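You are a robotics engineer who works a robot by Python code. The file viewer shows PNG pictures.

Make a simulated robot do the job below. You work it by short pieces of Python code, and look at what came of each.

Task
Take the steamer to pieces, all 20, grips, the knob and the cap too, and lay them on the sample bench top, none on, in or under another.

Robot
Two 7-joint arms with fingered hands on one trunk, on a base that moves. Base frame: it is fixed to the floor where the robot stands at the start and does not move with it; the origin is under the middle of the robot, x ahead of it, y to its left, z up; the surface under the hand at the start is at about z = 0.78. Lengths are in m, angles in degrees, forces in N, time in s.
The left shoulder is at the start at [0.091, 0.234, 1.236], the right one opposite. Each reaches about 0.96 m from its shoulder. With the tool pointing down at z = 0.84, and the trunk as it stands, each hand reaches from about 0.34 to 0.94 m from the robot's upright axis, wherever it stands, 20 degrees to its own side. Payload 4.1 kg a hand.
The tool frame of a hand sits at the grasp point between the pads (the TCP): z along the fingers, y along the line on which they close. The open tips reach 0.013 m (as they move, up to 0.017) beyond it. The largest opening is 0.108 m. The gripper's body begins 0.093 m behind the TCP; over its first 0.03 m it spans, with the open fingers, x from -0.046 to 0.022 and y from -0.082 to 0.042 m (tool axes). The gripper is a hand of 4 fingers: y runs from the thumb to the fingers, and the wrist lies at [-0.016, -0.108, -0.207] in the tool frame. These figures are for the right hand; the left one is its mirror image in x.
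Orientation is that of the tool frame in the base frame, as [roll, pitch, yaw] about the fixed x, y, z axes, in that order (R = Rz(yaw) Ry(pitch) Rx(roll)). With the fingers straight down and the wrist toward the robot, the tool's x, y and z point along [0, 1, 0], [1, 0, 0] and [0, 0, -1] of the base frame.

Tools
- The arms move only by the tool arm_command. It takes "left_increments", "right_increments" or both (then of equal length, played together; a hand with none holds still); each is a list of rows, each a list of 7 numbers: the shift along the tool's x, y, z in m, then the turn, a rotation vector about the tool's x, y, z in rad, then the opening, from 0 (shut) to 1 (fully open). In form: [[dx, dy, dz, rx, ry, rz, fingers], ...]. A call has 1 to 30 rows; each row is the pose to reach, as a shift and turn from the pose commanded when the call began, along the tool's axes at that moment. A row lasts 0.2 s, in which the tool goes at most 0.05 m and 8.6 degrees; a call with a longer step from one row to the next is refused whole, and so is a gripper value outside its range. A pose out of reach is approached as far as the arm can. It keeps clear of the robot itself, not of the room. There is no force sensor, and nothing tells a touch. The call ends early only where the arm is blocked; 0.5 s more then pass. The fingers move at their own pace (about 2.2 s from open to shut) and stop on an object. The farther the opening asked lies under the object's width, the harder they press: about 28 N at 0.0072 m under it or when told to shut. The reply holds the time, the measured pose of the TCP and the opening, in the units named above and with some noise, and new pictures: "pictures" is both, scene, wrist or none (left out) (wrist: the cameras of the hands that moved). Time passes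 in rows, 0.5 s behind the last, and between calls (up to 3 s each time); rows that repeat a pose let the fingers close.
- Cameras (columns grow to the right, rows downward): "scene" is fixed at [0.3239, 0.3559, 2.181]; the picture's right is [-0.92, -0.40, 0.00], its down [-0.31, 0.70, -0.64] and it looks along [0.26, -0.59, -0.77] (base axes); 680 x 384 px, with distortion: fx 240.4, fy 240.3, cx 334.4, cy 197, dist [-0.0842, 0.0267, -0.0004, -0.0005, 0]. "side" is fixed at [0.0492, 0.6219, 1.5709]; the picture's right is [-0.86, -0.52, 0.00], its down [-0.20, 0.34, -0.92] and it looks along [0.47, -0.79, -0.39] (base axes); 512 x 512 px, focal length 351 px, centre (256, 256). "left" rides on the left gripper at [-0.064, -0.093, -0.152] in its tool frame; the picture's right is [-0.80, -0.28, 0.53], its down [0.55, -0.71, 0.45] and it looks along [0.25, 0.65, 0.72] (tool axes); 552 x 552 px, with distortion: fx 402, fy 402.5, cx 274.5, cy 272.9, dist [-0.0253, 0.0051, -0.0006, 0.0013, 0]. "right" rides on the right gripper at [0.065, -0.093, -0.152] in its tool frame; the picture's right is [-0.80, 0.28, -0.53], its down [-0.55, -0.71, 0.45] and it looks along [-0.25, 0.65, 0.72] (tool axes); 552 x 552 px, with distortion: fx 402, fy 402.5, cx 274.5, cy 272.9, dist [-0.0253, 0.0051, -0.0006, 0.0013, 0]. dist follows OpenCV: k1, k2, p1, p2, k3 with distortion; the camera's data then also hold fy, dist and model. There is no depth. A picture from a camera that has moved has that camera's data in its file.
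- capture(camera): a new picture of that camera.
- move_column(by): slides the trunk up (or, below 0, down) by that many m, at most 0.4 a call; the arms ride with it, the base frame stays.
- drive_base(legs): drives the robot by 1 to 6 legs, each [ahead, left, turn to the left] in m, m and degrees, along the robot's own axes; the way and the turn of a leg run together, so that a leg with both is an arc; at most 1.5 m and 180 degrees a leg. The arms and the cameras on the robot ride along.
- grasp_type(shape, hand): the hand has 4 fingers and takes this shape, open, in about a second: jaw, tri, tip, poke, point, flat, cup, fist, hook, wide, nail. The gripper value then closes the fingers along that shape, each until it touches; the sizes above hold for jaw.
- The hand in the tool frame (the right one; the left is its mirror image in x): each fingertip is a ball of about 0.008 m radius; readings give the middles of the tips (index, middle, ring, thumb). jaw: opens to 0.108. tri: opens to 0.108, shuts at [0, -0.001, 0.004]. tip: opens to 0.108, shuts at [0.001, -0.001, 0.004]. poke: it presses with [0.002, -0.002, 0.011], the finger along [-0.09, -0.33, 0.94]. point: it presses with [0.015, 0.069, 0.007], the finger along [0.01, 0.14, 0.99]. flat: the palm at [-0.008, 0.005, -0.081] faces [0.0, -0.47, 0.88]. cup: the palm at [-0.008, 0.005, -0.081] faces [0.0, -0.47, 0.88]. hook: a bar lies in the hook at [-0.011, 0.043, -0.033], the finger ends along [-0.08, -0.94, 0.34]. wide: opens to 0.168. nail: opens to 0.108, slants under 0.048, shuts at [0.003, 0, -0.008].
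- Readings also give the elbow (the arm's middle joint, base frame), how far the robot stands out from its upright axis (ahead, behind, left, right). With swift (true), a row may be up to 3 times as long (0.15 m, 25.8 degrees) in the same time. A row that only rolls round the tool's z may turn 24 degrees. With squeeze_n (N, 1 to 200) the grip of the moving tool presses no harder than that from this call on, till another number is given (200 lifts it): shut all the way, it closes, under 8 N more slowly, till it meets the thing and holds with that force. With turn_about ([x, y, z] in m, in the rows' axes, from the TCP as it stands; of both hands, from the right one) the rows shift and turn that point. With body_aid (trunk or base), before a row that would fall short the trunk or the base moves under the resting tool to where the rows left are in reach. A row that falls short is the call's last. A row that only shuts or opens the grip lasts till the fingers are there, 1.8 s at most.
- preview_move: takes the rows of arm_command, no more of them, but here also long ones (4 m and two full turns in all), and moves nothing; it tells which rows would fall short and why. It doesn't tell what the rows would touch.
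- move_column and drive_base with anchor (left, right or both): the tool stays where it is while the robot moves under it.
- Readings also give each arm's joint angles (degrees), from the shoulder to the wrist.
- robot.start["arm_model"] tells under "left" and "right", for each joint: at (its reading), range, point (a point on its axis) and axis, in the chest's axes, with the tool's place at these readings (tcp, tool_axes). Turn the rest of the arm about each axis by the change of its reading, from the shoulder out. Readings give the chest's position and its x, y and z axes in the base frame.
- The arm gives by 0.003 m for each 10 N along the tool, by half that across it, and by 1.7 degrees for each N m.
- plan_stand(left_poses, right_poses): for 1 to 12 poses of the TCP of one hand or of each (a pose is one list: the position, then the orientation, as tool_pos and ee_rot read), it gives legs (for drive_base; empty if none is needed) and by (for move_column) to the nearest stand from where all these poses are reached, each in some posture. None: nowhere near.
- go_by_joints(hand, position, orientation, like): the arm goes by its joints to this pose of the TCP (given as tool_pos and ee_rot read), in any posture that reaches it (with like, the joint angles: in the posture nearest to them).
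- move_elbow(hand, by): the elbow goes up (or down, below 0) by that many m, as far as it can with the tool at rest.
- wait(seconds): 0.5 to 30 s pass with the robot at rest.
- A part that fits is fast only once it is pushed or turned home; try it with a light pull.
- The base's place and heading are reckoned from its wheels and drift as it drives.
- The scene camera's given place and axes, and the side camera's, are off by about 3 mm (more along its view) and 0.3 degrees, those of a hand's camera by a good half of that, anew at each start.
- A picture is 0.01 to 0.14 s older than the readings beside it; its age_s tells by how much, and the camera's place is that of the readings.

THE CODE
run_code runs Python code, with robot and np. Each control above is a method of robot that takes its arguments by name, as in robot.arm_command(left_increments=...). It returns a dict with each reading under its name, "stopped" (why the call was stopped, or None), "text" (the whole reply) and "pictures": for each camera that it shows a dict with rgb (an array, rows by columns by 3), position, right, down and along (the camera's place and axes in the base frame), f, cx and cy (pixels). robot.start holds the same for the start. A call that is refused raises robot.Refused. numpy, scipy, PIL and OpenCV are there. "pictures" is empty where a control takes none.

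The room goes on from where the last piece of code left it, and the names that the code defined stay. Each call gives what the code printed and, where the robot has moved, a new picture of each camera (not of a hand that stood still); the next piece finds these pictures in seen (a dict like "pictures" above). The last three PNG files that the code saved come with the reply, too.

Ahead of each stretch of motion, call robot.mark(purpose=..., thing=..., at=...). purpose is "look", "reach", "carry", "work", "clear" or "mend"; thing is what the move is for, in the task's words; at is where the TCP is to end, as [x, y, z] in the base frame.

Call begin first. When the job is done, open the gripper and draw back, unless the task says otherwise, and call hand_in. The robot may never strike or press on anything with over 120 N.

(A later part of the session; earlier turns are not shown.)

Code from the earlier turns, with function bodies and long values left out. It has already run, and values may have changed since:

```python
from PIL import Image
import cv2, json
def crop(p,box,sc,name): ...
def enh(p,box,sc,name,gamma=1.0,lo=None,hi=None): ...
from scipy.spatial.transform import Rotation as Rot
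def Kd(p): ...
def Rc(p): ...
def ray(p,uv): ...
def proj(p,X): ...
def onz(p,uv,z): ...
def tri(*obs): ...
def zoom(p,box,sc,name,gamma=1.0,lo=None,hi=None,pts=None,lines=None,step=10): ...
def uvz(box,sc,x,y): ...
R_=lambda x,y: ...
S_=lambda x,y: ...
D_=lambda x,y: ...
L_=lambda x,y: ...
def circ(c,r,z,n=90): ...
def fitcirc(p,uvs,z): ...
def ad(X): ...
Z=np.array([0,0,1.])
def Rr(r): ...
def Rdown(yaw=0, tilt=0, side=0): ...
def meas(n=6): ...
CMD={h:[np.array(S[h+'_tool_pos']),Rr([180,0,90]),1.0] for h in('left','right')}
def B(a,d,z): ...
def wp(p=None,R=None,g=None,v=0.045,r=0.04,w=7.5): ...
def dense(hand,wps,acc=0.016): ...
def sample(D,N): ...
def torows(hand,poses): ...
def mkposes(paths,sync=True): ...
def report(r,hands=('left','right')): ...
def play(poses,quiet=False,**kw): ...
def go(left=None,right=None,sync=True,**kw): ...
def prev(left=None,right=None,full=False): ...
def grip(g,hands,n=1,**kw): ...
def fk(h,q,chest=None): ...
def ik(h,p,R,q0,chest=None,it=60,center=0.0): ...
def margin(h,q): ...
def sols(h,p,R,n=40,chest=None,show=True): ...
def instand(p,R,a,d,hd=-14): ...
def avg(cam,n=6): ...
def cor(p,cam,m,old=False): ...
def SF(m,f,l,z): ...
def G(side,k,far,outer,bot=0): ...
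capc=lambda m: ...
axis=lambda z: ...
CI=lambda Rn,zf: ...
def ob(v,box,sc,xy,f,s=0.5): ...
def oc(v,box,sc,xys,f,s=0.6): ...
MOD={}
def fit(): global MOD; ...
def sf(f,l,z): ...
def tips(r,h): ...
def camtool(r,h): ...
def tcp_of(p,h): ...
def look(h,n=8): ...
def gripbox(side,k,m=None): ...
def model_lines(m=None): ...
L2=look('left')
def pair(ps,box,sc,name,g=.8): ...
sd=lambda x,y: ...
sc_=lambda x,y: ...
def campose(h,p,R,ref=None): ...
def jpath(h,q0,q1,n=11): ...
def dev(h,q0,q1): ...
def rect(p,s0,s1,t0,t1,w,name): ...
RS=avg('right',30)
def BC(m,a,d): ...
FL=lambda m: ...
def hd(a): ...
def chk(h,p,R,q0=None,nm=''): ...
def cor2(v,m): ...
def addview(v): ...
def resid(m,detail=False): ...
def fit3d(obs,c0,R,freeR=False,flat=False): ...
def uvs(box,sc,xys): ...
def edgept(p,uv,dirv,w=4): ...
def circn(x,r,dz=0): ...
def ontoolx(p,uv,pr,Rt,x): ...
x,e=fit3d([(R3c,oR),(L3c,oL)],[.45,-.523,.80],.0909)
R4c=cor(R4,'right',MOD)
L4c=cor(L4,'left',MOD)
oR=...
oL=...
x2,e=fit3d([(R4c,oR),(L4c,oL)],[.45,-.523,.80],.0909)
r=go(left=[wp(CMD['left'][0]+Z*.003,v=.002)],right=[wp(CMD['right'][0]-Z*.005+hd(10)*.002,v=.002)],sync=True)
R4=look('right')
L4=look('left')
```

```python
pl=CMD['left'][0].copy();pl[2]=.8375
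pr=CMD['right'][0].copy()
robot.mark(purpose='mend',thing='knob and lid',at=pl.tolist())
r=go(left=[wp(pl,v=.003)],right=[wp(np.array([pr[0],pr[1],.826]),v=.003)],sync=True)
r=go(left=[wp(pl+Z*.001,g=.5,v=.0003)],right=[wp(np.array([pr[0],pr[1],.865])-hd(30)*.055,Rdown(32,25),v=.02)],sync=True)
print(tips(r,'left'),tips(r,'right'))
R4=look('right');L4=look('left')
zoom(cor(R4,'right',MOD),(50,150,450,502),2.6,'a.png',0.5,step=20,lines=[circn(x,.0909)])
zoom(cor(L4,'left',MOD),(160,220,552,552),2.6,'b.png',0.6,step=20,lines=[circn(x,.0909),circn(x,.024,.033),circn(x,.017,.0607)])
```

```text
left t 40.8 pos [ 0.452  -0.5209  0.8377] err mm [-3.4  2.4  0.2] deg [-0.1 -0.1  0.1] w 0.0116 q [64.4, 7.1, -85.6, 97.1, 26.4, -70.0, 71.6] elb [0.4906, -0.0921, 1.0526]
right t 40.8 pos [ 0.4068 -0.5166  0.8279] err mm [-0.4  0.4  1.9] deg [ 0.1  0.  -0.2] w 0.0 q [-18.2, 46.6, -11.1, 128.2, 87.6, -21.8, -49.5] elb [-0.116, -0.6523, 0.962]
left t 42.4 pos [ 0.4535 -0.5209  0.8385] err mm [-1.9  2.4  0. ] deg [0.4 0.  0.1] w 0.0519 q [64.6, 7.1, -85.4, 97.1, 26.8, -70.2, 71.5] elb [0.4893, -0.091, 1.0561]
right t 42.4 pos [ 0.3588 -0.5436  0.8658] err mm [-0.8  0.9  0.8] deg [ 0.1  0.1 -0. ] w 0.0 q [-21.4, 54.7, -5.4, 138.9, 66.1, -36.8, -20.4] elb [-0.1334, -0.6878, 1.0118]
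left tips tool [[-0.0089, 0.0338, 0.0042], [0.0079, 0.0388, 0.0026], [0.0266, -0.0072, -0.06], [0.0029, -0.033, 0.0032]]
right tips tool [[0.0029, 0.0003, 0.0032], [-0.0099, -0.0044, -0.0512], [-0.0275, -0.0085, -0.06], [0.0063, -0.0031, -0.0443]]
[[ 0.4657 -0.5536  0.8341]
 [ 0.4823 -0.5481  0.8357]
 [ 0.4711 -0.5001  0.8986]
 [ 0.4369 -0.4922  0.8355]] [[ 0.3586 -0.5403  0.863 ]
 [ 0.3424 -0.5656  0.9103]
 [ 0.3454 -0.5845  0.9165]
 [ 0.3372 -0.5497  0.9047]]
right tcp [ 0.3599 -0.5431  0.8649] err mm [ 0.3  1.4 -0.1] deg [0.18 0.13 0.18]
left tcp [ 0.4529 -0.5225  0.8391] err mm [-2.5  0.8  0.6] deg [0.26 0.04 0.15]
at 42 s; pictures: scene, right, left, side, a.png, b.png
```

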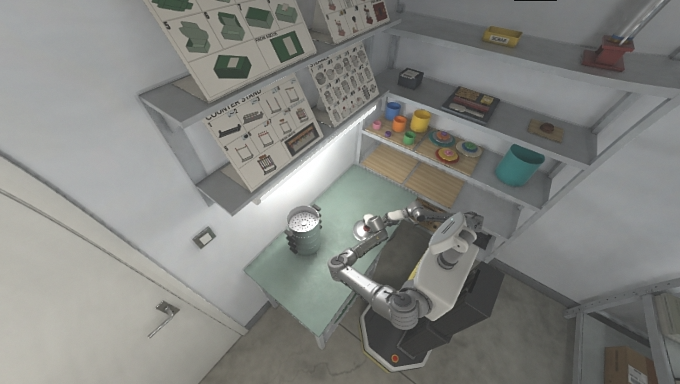

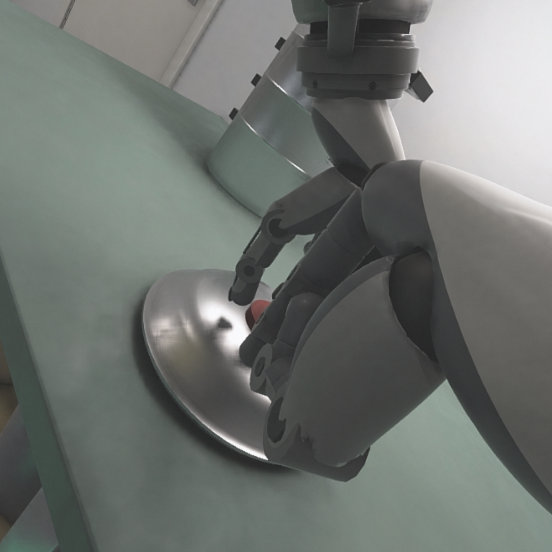

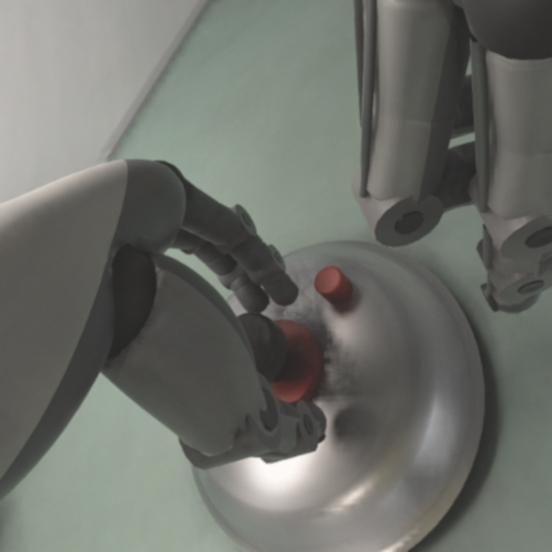

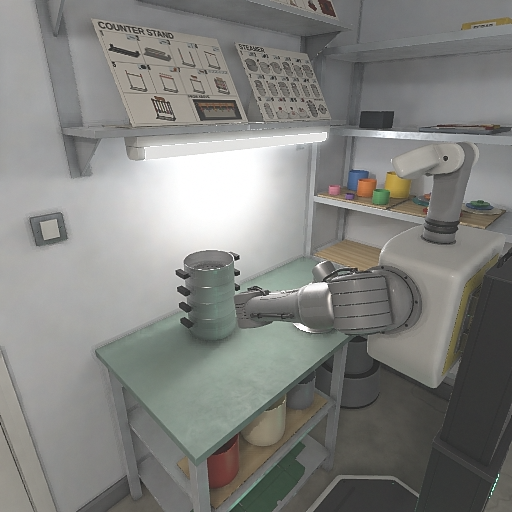

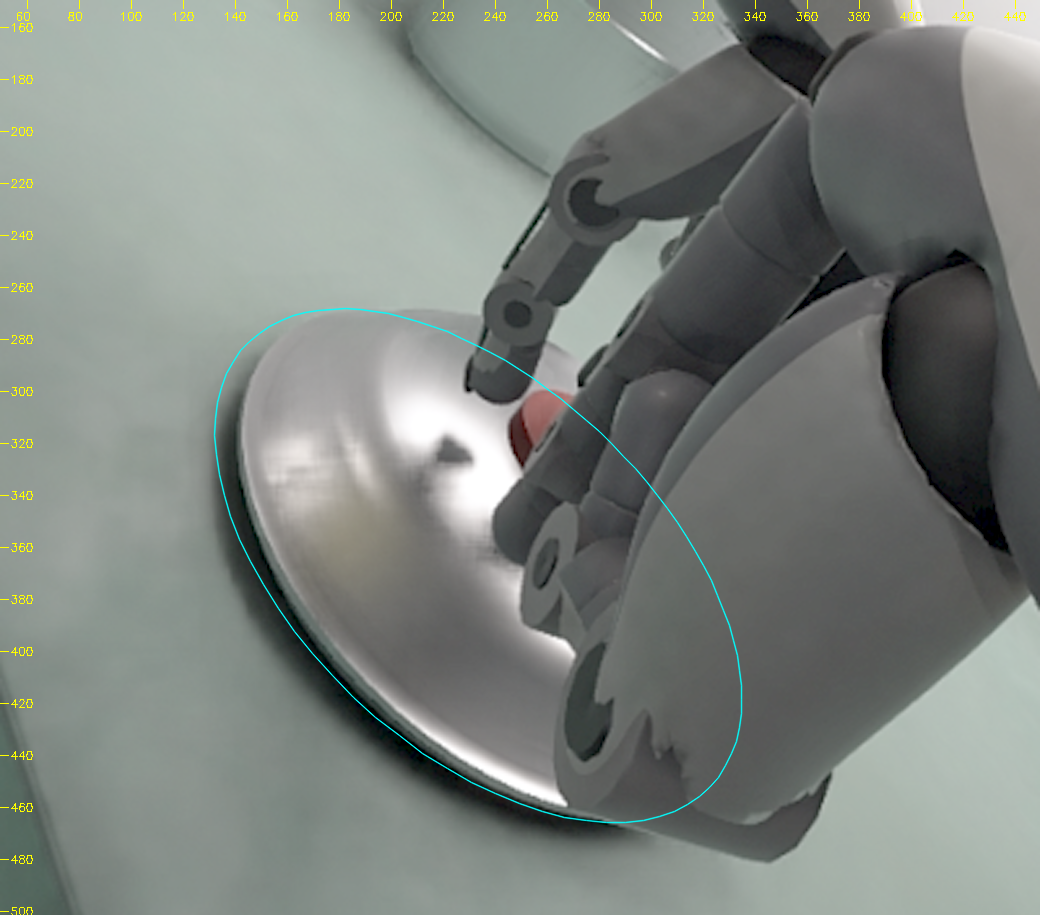

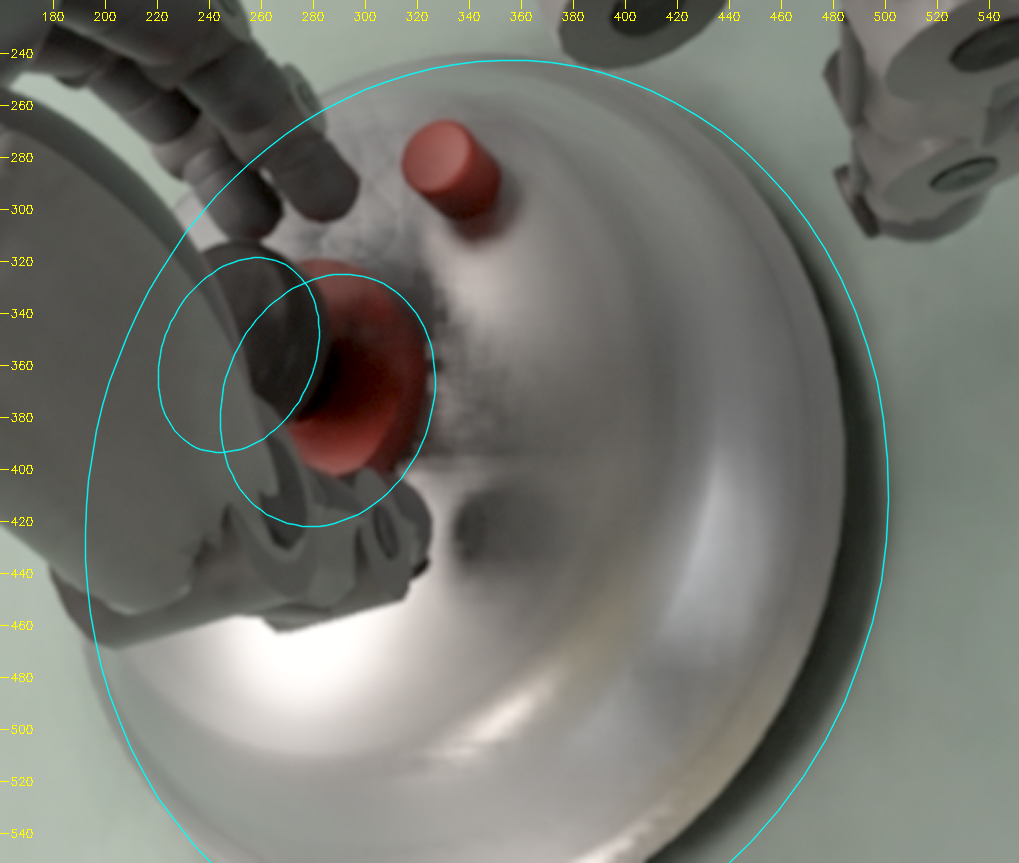

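```python
R4c=cor(R4,'right',MOD);L4c=cor(L4,'left',MOD)
oR=uvs((50,150),2.6,[(330,313),(275,345),(243,410),(246,480),(290,575),(360,660),(450,740),(540,795)])
oL=uvs((160,220),2.6,[(320,88),(420,58),(510,53),(650,95),(760,195),(830,340),(846,470),(820,630),(760,760),(690,850),(85,650),(130,770),(195,850),(182,200)])
x,e=fit3d([(R4c,oR),(L4c,oL)],[.46,-.52,.79],.0909);print(x,e)
x,e=fit3d([(R4c,oR),(L4c,oL)],[.46,-.52,.79],.0909,flat=True);print(x,e)
xl,e=fit3d([(L4c,oL)],[.46,-.52,.79],.0909,flat=True);print('left only',xl,e)
print('cap',onz(L4c,uvz((160,220),2.6,437,157),x[2]+.039))
print('bench',ad(x[:3]))
zoom(L4c,(220,240,380,420),6,'b.png',0.5,step=20,lines=[circn(x,.024,.033),circn(x,.024,.027),circn(x,.017,.0607),circn(x,.017,.049),circn(x,.0085,.033)])
```

```text
[ 0.4654 -0.5178  0.7932  0.0182  0.0195  0.0909] 3.33
[ 0.4653 -0.5183  0.7939  0.      0.      0.0909] 4.59
left only [ 0.4652 -0.5182  0.7928  0.      0.      0.0909] 3.68
cap [ 0.4402 -0.5611  0.8329]
bench [0.6909 0.1611 0.7939]
at 42 s; pictures: b.png
```

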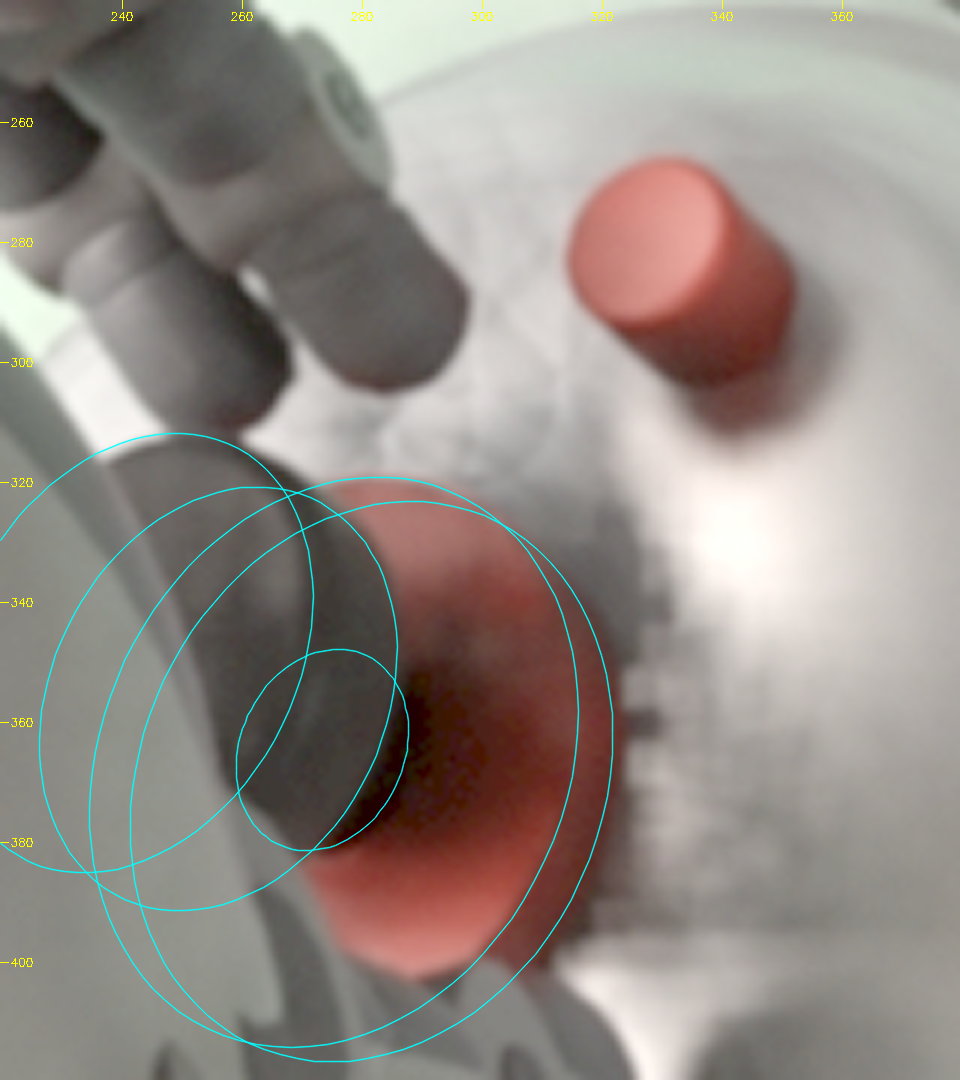

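```python
CMD['left'][0]=CMD['left'][0]+[-.0023,.0017,.0003];CMD['right'][0]=CMD['right'][0]+[.0002,.0012,.0003]
LC=np.array([.4653,-.5181,0]);ZT=.7815
RP=Rdown(45,10);TP=np.array([.015,.068,-.001])
cP=LC+hd(-160)*.036+Z*(.8195+.008)
pP=cP-RP.apply(TP);chk('right',pP,RP)
pk=LC-hd(35)*.002+hd(-55)*.001+Z*.8385
robot.mark(purpose='mend',thing='knob',at=pk.tolist())
r=go(left=[wp(pk,v=.005)],right=[wp(pP+Z*.025-hd(45)*.015,RP,v=.02)],sync=False)
r=robot.grasp_type(shape='point',hand='right');print(r['right_fingertips'],tips(r,'right'))
r=grip(.085,'left',squeeze_n=30);print(tips(r,'left'),tips(r,'right'))
```

```text
right e 0.0 [ -0.  65. -20. 124.  80. -45. -31.] m 20 elb [ 1.04 -0.26  1.05] wr [0.91 0.05 1.  ]
left t 44.0 pos [ 0.4636 -0.5208  0.8374] err mm [-0.6 -0.7 -1.1] deg [0.4 0.  0.1] w 0.0535 q [64.7, 7.8, -85.0, 96.6, 27.3, -69.3, 70.6] elb [0.4927, -0.0844, 1.0551]
right t 44.0 pos [ 0.3838 -0.6007  0.8396] err mm [-0.4 -1.8 -0.1] deg [ 0.3  0.1 -0.2] w 0.0 q [-4.7, 66.0, -12.3, 126.8, 83.4, -49.0, -31.5] elb [-0.0487, -0.7517, 1.0592]
right tips tool [[0.015, 0.0688, -0.0013], [-0.0113, -0.0075, -0.0586], [-0.0267, -0.0099, -0.0639], [0.0104, 0.0378, -0.0301]]
[[0.015, 0.0688, -0.0013], [-0.0113, -0.0075, -0.0586], [-0.0267, -0.0099, -0.0639], [0.0104, 0.0378, -0.0301]] [[ 0.4213 -0.5426  0.8533]
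 [ 0.3794 -0.6214  0.8961]
 [ 0.3879 -0.6346  0.9008]
 [ 0.3993 -0.571   0.8762]]
left t 47.9 pos [ 0.464  -0.521   0.8376] err mm [-0.2 -0.9 -0.9] deg [0.4 0.1 0.1] w 0.0203 q [64.7, 7.8, -84.9, 96.6, 27.4, -69.3, 70.5] elb [0.4936, -0.0908, 1.0561]
left tips tool [[-0.0091, 0.0154, 0.0034], [0.0099, 0.0161, 0.0033], [0.0274, -0.0044, -0.0703], [0.0001, -0.0177, 0.002]]
right tips tool [[0.0154, 0.0674, -0.0005], [-0.0098, -0.0081, -0.0596], [-0.0262, -0.0107, -0.0683], [0.0109, 0.035, -0.0296]]
[[ 0.4654 -0.5388  0.8341]
 [ 0.4814 -0.5285  0.8342]
 [ 0.484  -0.5022  0.908 ]
 [ 0.4539 -0.5064  0.8357]] [[ 0.4203 -0.5432  0.8521]
 [ 0.3779 -0.6208  0.8968]
 [ 0.3865 -0.6354  0.9048]
 [ 0.3972 -0.5725  0.875 ]]
at 48 s; pictures: scene, right, left, side
```

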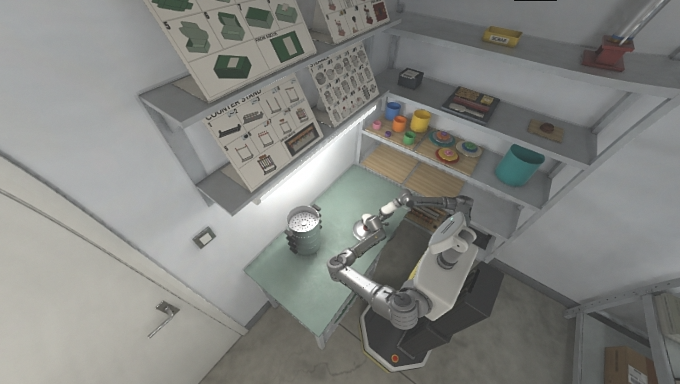

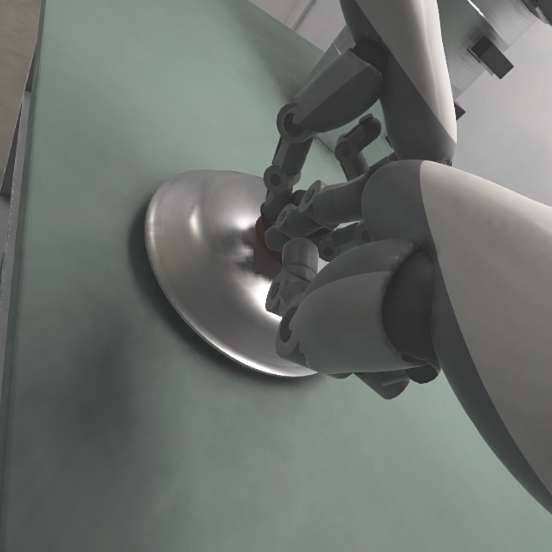

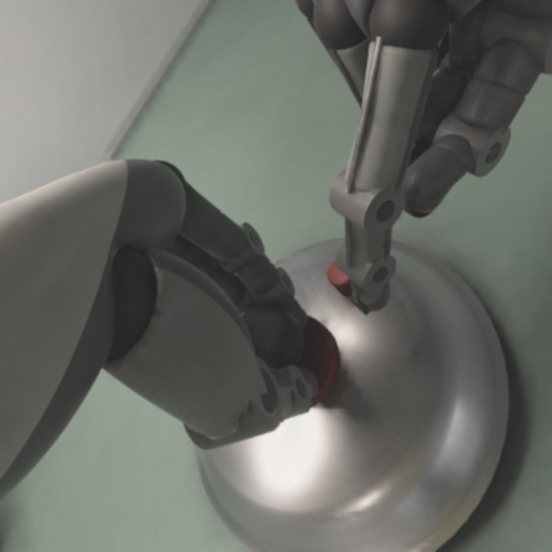

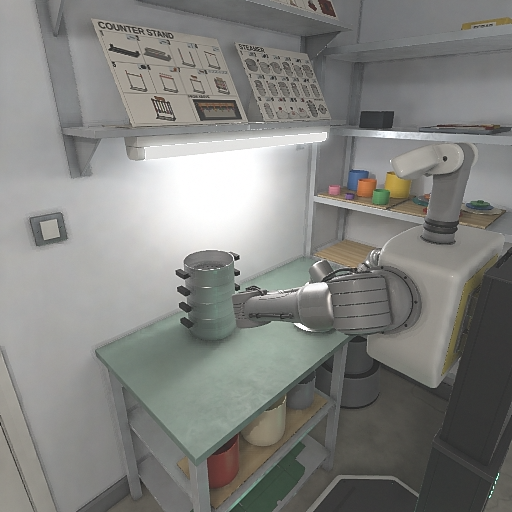

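```python
pP=cP-RP.apply([.0154,.0674,-.0005])
robot.mark(purpose='work',thing='lid, hold it down',at=pP.tolist())
r=go(right=[wp(pP+Z*.008,v=.012,r=.004),wp(pP-Z*.011,v=.004)])
print(tips(r,'right'),tips(r,'left'));report(r,['left'])
L5=look('left');zoom(cor(L5,'left',MOD),(160,160,552,552),2.6,'b.png',0.6,step=20,lines=[circn(x,.0909),circn(x,.024,.033),circn(x,.017,.0607)])
```

```text
right t 50.0 pos [ 0.3939 -0.5871  0.8077] err mm [-1.6  1.1  3.4] deg [ 0.9 -0.6 -0.2] w 0.0 q [-3.0, 61.8, -16.6, 123.6, 80.0, -47.7, -33.1] elb [-0.0396, -0.7373, 1.0345]
right tips tool [[0.0152, 0.0686, -0.0012], [-0.0098, -0.0081, -0.0596], [-0.0262, -0.0107, -0.0683], [0.0109, 0.035, -0.0296]]
left tips tool [[-0.0085, 0.0151, 0.0031], [0.0099, 0.0161, 0.0033], [0.0271, -0.0048, -0.0709], [0.0006, -0.018, 0.0008]]
[[ 0.4308 -0.5291  0.8221]
 [ 0.3872 -0.6079  0.8646]
 [ 0.3957 -0.6225  0.8726]
 [ 0.4066 -0.5593  0.8435]] [[ 0.4659 -0.5365  0.8344]
 [ 0.4815 -0.5267  0.8342]
 [ 0.4834 -0.4998  0.9084]
 [ 0.4542 -0.5042  0.8367]]
left t 50.0 pos [ 0.4641 -0.5193  0.8375] err mm [-0.1  0.8 -1. ] deg [ 0.1 -0.1  0.2] w 0.0201 q [64.6, 7.9, -85.1, 96.5, 27.0, -69.1, 70.6] elb [0.4938, -0.0892, 1.0565]
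left tcp [ 0.4665 -0.5195  0.8373] err mm [ 2.2  0.6 -1.2] deg [0.23 0.   0.16]
at 50 s; pictures: scene, right, side, b.png
```

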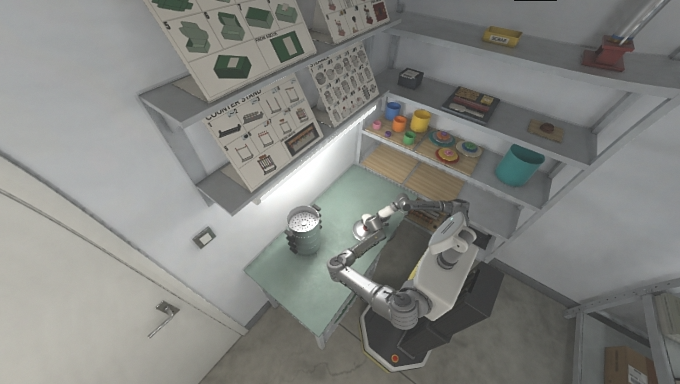

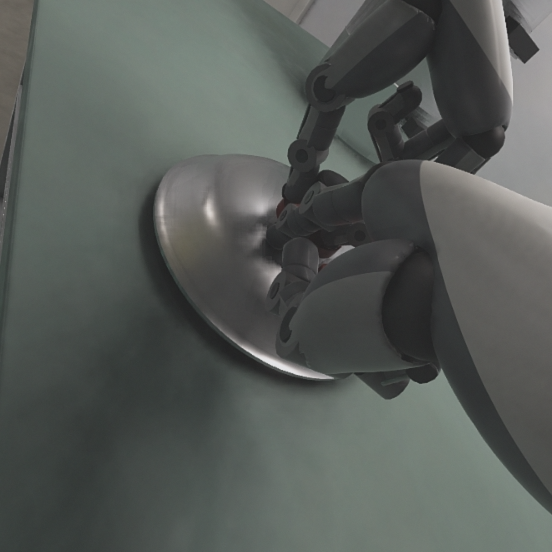

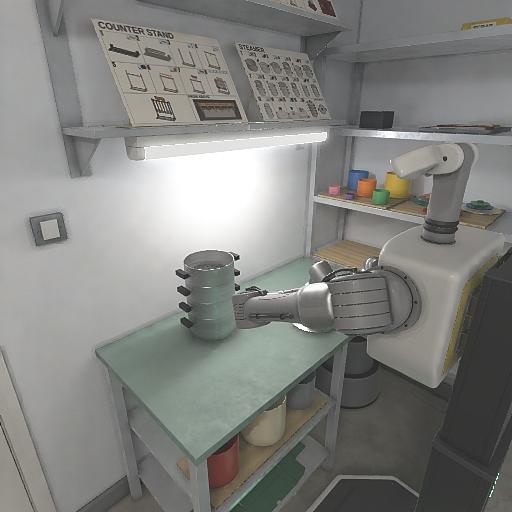

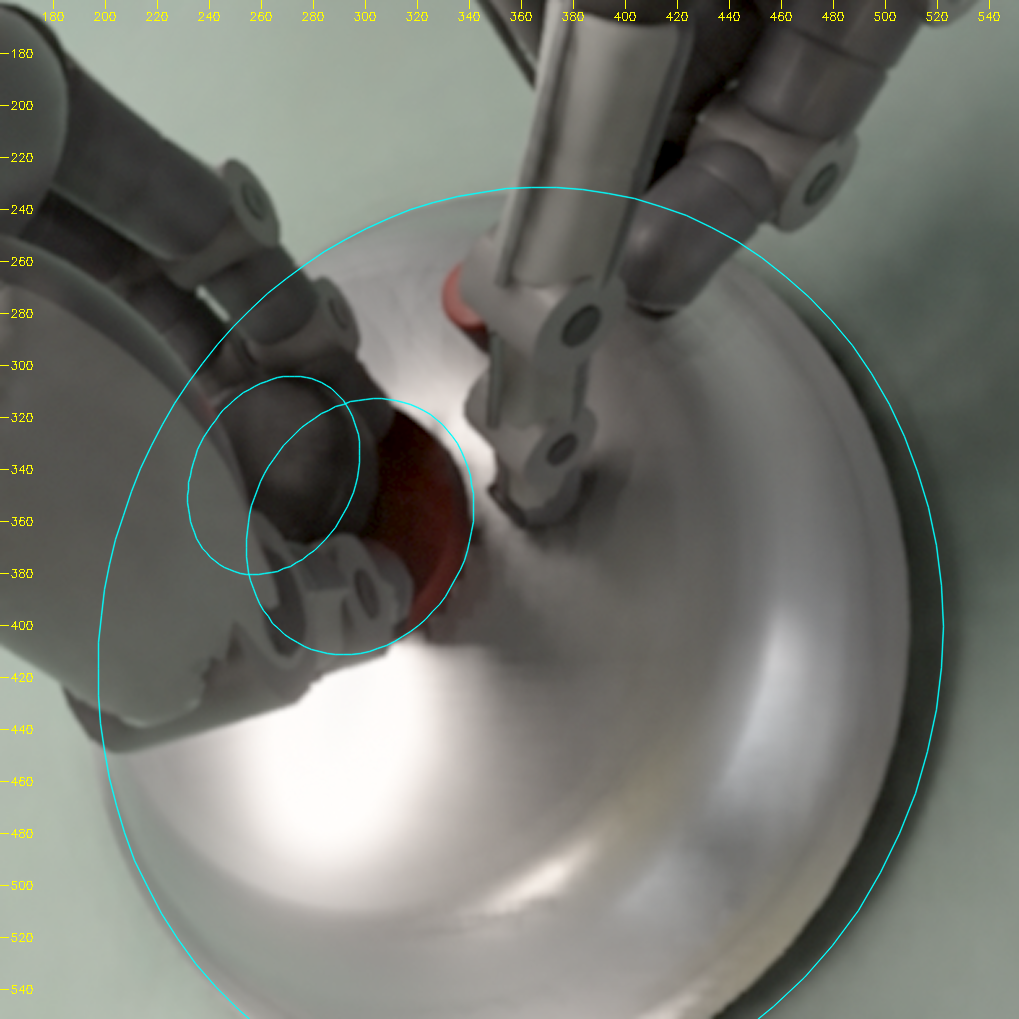

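```python
robot.mark(purpose='work',thing='knob',at=(CMD['left'][0]+Z*.010).tolist())
r=go(left=[wp(CMD['left'][0]+Z*.010,v=.0018)],right=[wp(CMD['right'][0]-Z*.014,v=.004)],sync=False)
print(tips(r,'right'),tips(r,'left'))
L5=look('left');zoom(cor(L5,'left',MOD),(160,160,552,552),2.6,'b.png',0.6,step=20,lines=[circn(x,.0909),circn(x,.024,.033),circn(x,.017,.0607)])
R5=look('right');zoom(R5,(130,100,400,400),3.4,'a.png',0.5,step=20)
```

```text
left t 51.7 pos [ 0.4665 -0.5184  0.8412] err mm [ 2.3  1.7 -7.3] deg [ 0.4 -0.1  0.2] w 0.0183 q [64.9, 8.1, -84.7, 96.8, 27.6, -69.7, 70.2] elb [0.4929, -0.088, 1.0598]
right t 51.7 pos [ 0.3965 -0.5894  0.8019] err mm [ 1.  -1.2 11.6] deg [ 2.8 -2.4 -0. ] w 0.0 q [-3.5, 61.1, -16.2, 121.8, 83.7, -46.0, -37.7] elb [-0.0433, -0.7334, 1.0292]
right tips tool [[0.0159, 0.075, -0.0023], [-0.0098, -0.0081, -0.0596], [-0.0262, -0.0107, -0.0683], [0.0109, 0.035, -0.0296]]
left tips tool [[-0.0099, 0.0135, 0.0036], [0.0089, 0.0163, 0.0026], [0.0271, -0.0048, -0.0709], [0.0012, -0.018, 0.0026]]
[[ 0.4365 -0.5271  0.822 ]
 [ 0.3881 -0.6121  0.8578]
 [ 0.3965 -0.627   0.8656]
 [ 0.408  -0.5627  0.839 ]] [[ 0.4662 -0.5351  0.8375]
 [ 0.4832 -0.5266  0.8386]
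 [ 0.4858 -0.4994  0.9123]
 [ 0.4571 -0.503   0.8387]]
left tcp [ 0.4662 -0.5184  0.8406] err mm [ 2.   1.7 -7.9] deg [ 0.53 -0.16  0.15]
right tcp [ 0.3967 -0.5861  0.8008] err mm [ 1.2  2.1 10.5] deg [ 2.9  -2.36  0.22]
at 52 s; pictures: scene, right, left, side, b.png, a.png
```

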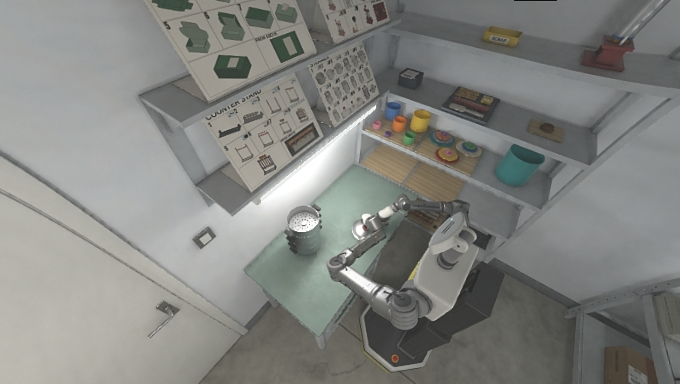

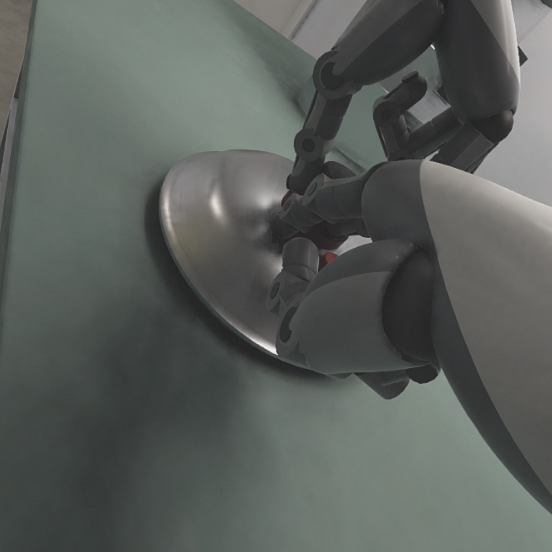

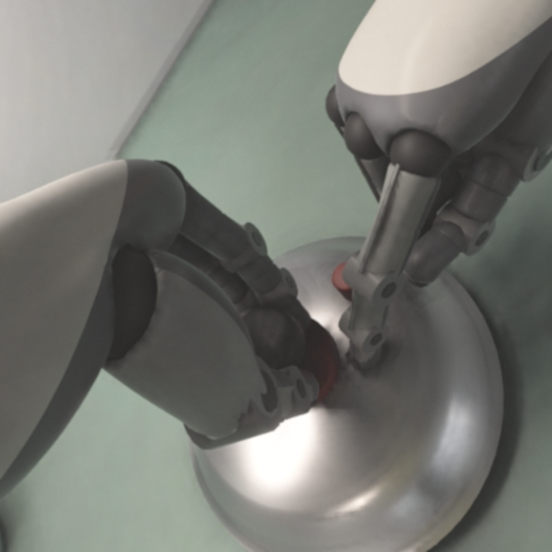

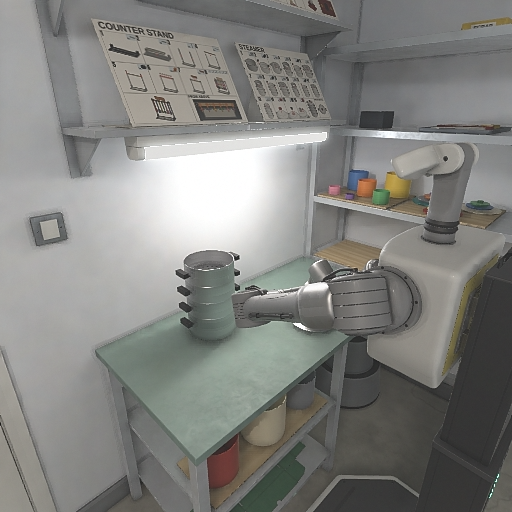

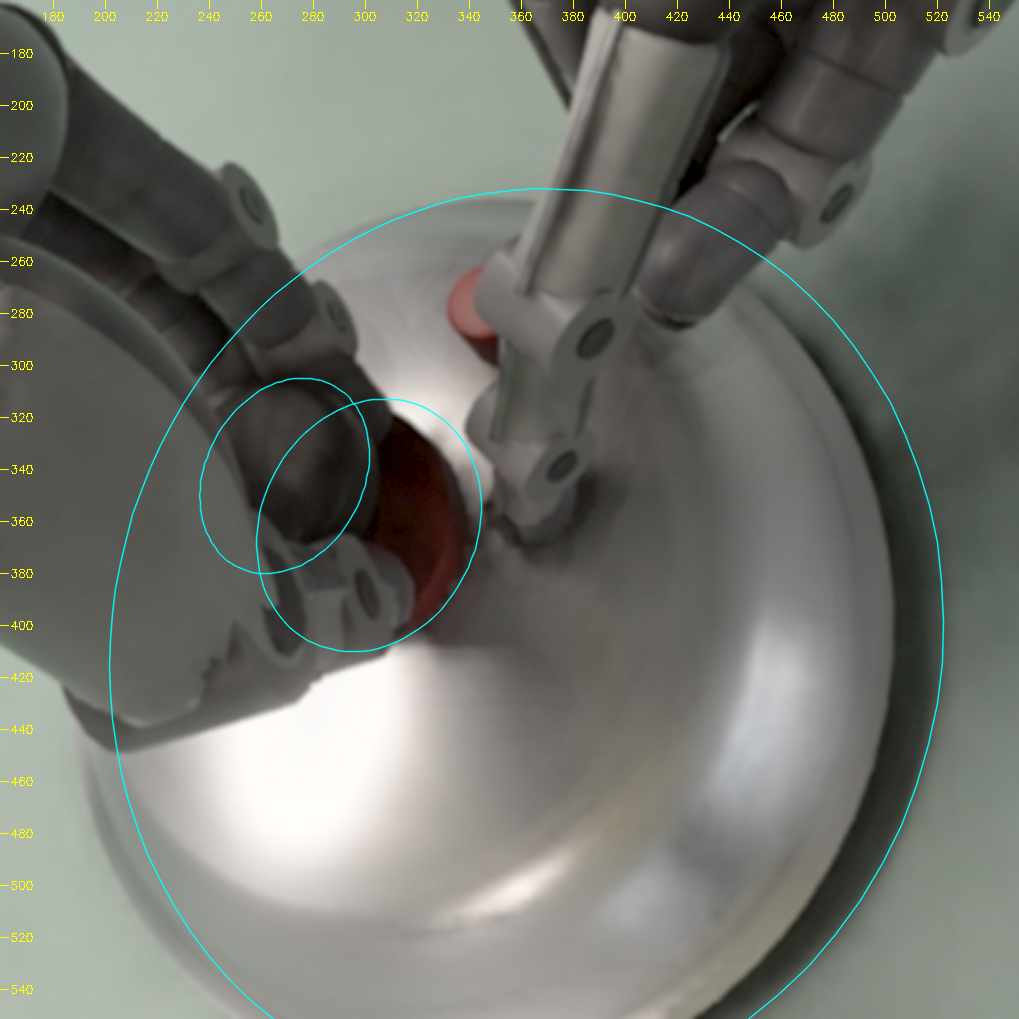

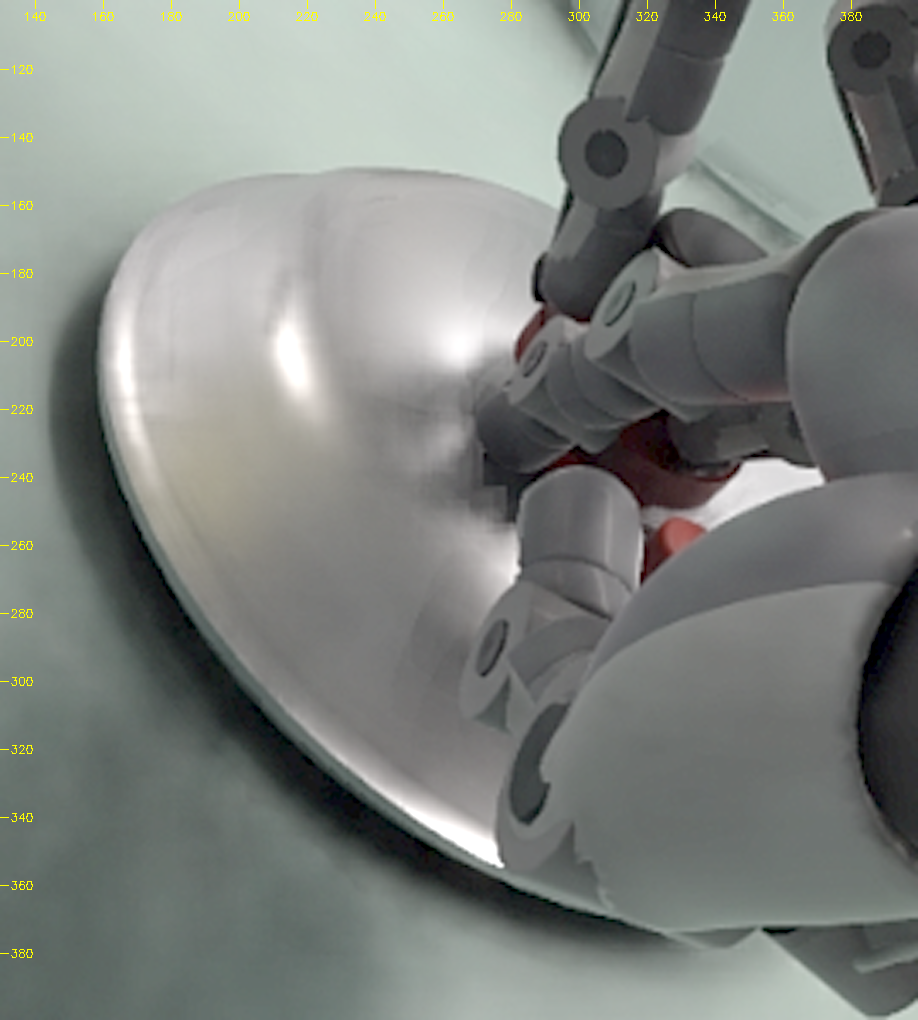

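```python
def turn_path(h,c,deg,dz=0,n=None,g=None):
    p0,R0,g0=CMD[h];n=n or max(2,int(np.ceil(abs(deg)/4)));out=[]
    for t in np.linspace(0,1,n+1)[1:]:
        Rz=Rot.from_euler('z',deg*t,degrees=True);cc=np.array([c[0],c[1],p0[2]])
        out.append((cc+Rz.apply(p0-cc)+Z*dz*t,Rz*R0,g0 if g is None else g))
    return out
robot.mark(purpose='work',thing='knob',at=CMD['left'][0].tolist())
r=play({'left':turn_path('left',CMD['left'][0]+hd(35)*.001,16)});report(r,['right'])
print(tips(r,'right'),tips(r,'left'))
L6=look('left');zoom(cor(L6,'left',MOD),(160,160,552,552),2.6,'b.png',0.6,step=20,lines=[circn(x,.0909),circn(x,.024,.033),circn(x,.017,.0607)])
R6=look('right');zoom(R6,(130,100,400,400),3.4,'a.png',0.5,step=20)
```

```text
left t 53.2 pos [ 0.4656 -0.5175  0.8418] err mm [ 1.2  2.8 -6.7] deg [ 0.3 -0.3 -0. ] w 0.0179 q [63.3, 4.1, -83.8, 95.1, 23.5, -81.3, 83.0] elb [0.4735, -0.1072, 1.042]
right t 53.2 pos [ 0.3979 -0.5858  0.8039] err mm [ 2.4  2.4 13.6] deg [ 3.3 -2.7  0.3] w 0.0 q [-3.4, 61.1, -16.0, 122.0, 84.2, -45.9, -37.8] elb [-0.0377, -0.7371, 1.0294]
right tips tool [[0.0163, 0.0714, -0.0012], [-0.0098, -0.0081, -0.0596], [-0.0262, -0.0107, -0.0683], [0.0109, 0.035, -0.0296]]
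left tips tool [[-0.0099, 0.0135, 0.0036], [0.0087, 0.0171, 0.0028], [0.0271, -0.0048, -0.0709], [0.0005, -0.0178, 0.0021]]
[[ 0.4349 -0.5254  0.8227]
 [ 0.3893 -0.6089  0.8596]
 [ 0.3978 -0.6238  0.8673]
 [ 0.4091 -0.5594  0.8413]] [[ 0.4699 -0.5337  0.8381]
 [ 0.4844 -0.5215  0.8391]
 [ 0.4786 -0.4938  0.9129]
 [ 0.4521 -0.5059  0.8397]]
left tcp [ 0.4654 -0.5172  0.8412] err mm [ 1.   3.  -7.3] deg [ 0.41 -0.17 -0.17]
right tcp [ 0.3997 -0.5838  0.8045] err mm [ 4.2  4.4 14.2] deg [ 3.38 -2.7   0.26]
at 53 s; pictures: scene, left, side, b.png, a.png
```

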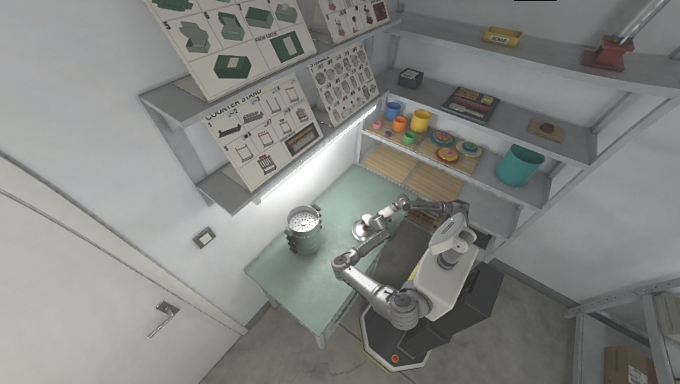

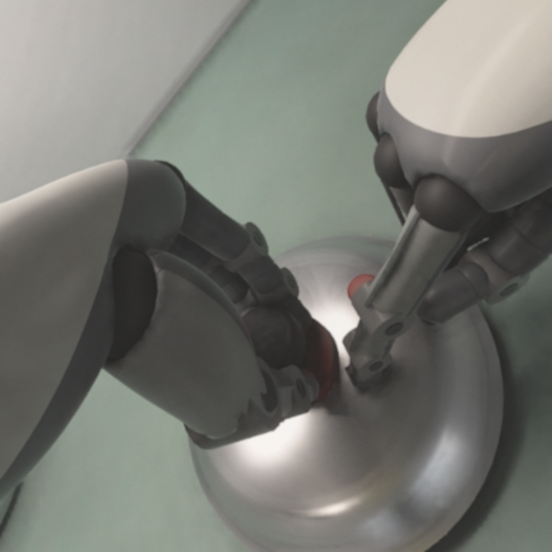

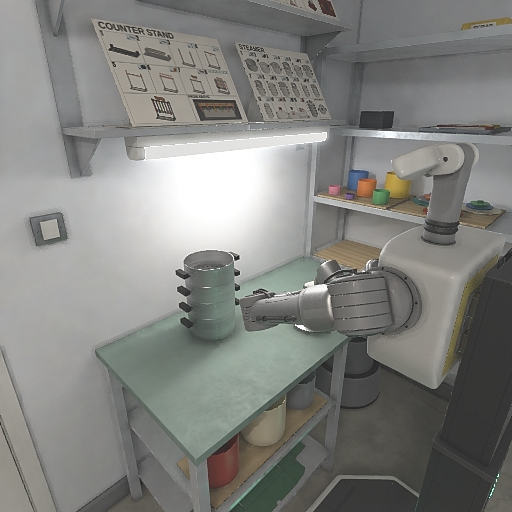

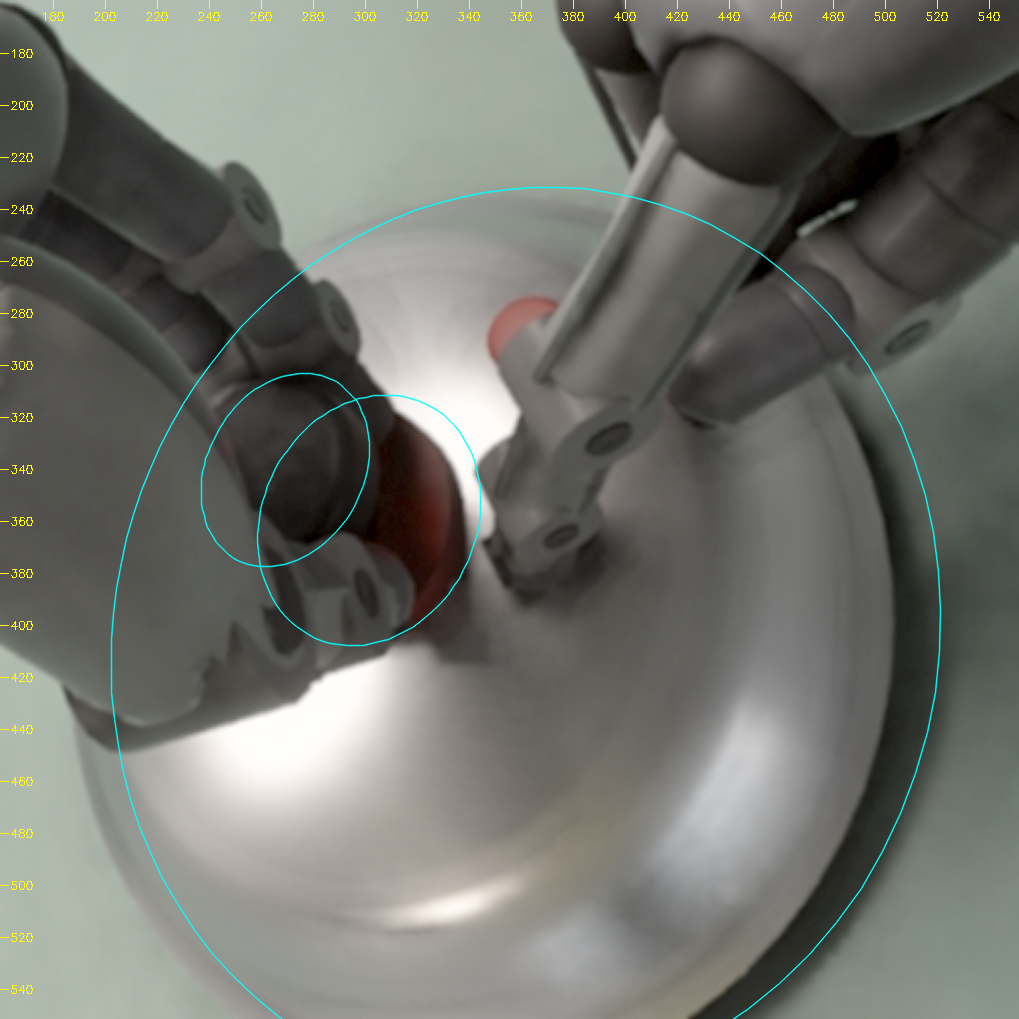

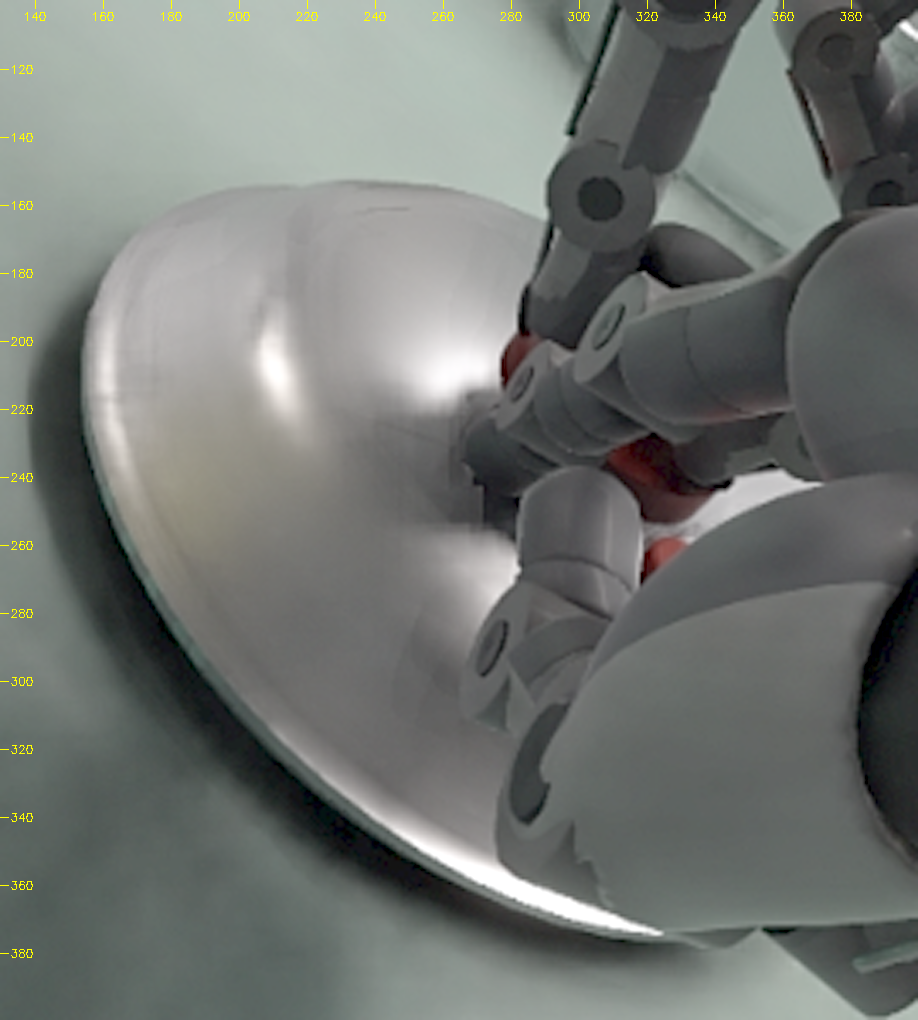

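```python
L6b=avg('left',40)
def enh2(ps,box,sc,name,lo=2,hi=98,blur=.7):
    out=[]
    for p in ps:
        a=cv2.GaussianBlur(p['rgb'].astype(np.float32),(0,0),blur)[box[1]:box[3],box[0]:box[2]];a=np.log(a+8);l,h=np.percentile(a,[lo,hi])
        out.append(cv2.resize(np.clip((a-l)/(h-l),0,1)*255,None,fx=sc,fy=sc,interpolation=cv2.INTER_CUBIC))
    Image.fromarray(np.clip(np.hstack(out),0,255).astype(np.uint8)).save(name)
enh2([L5,L6b],(235,295,350,415),6,'a.png',1,80)
enh2([L2],(285,330,355,405),10,'b.png',5,70)
enh2([RS],(195,145,255,180),20,'c.png',1,99,.3)
```

```text
at 53 s; pictures: a.png, b.png, c.png
```

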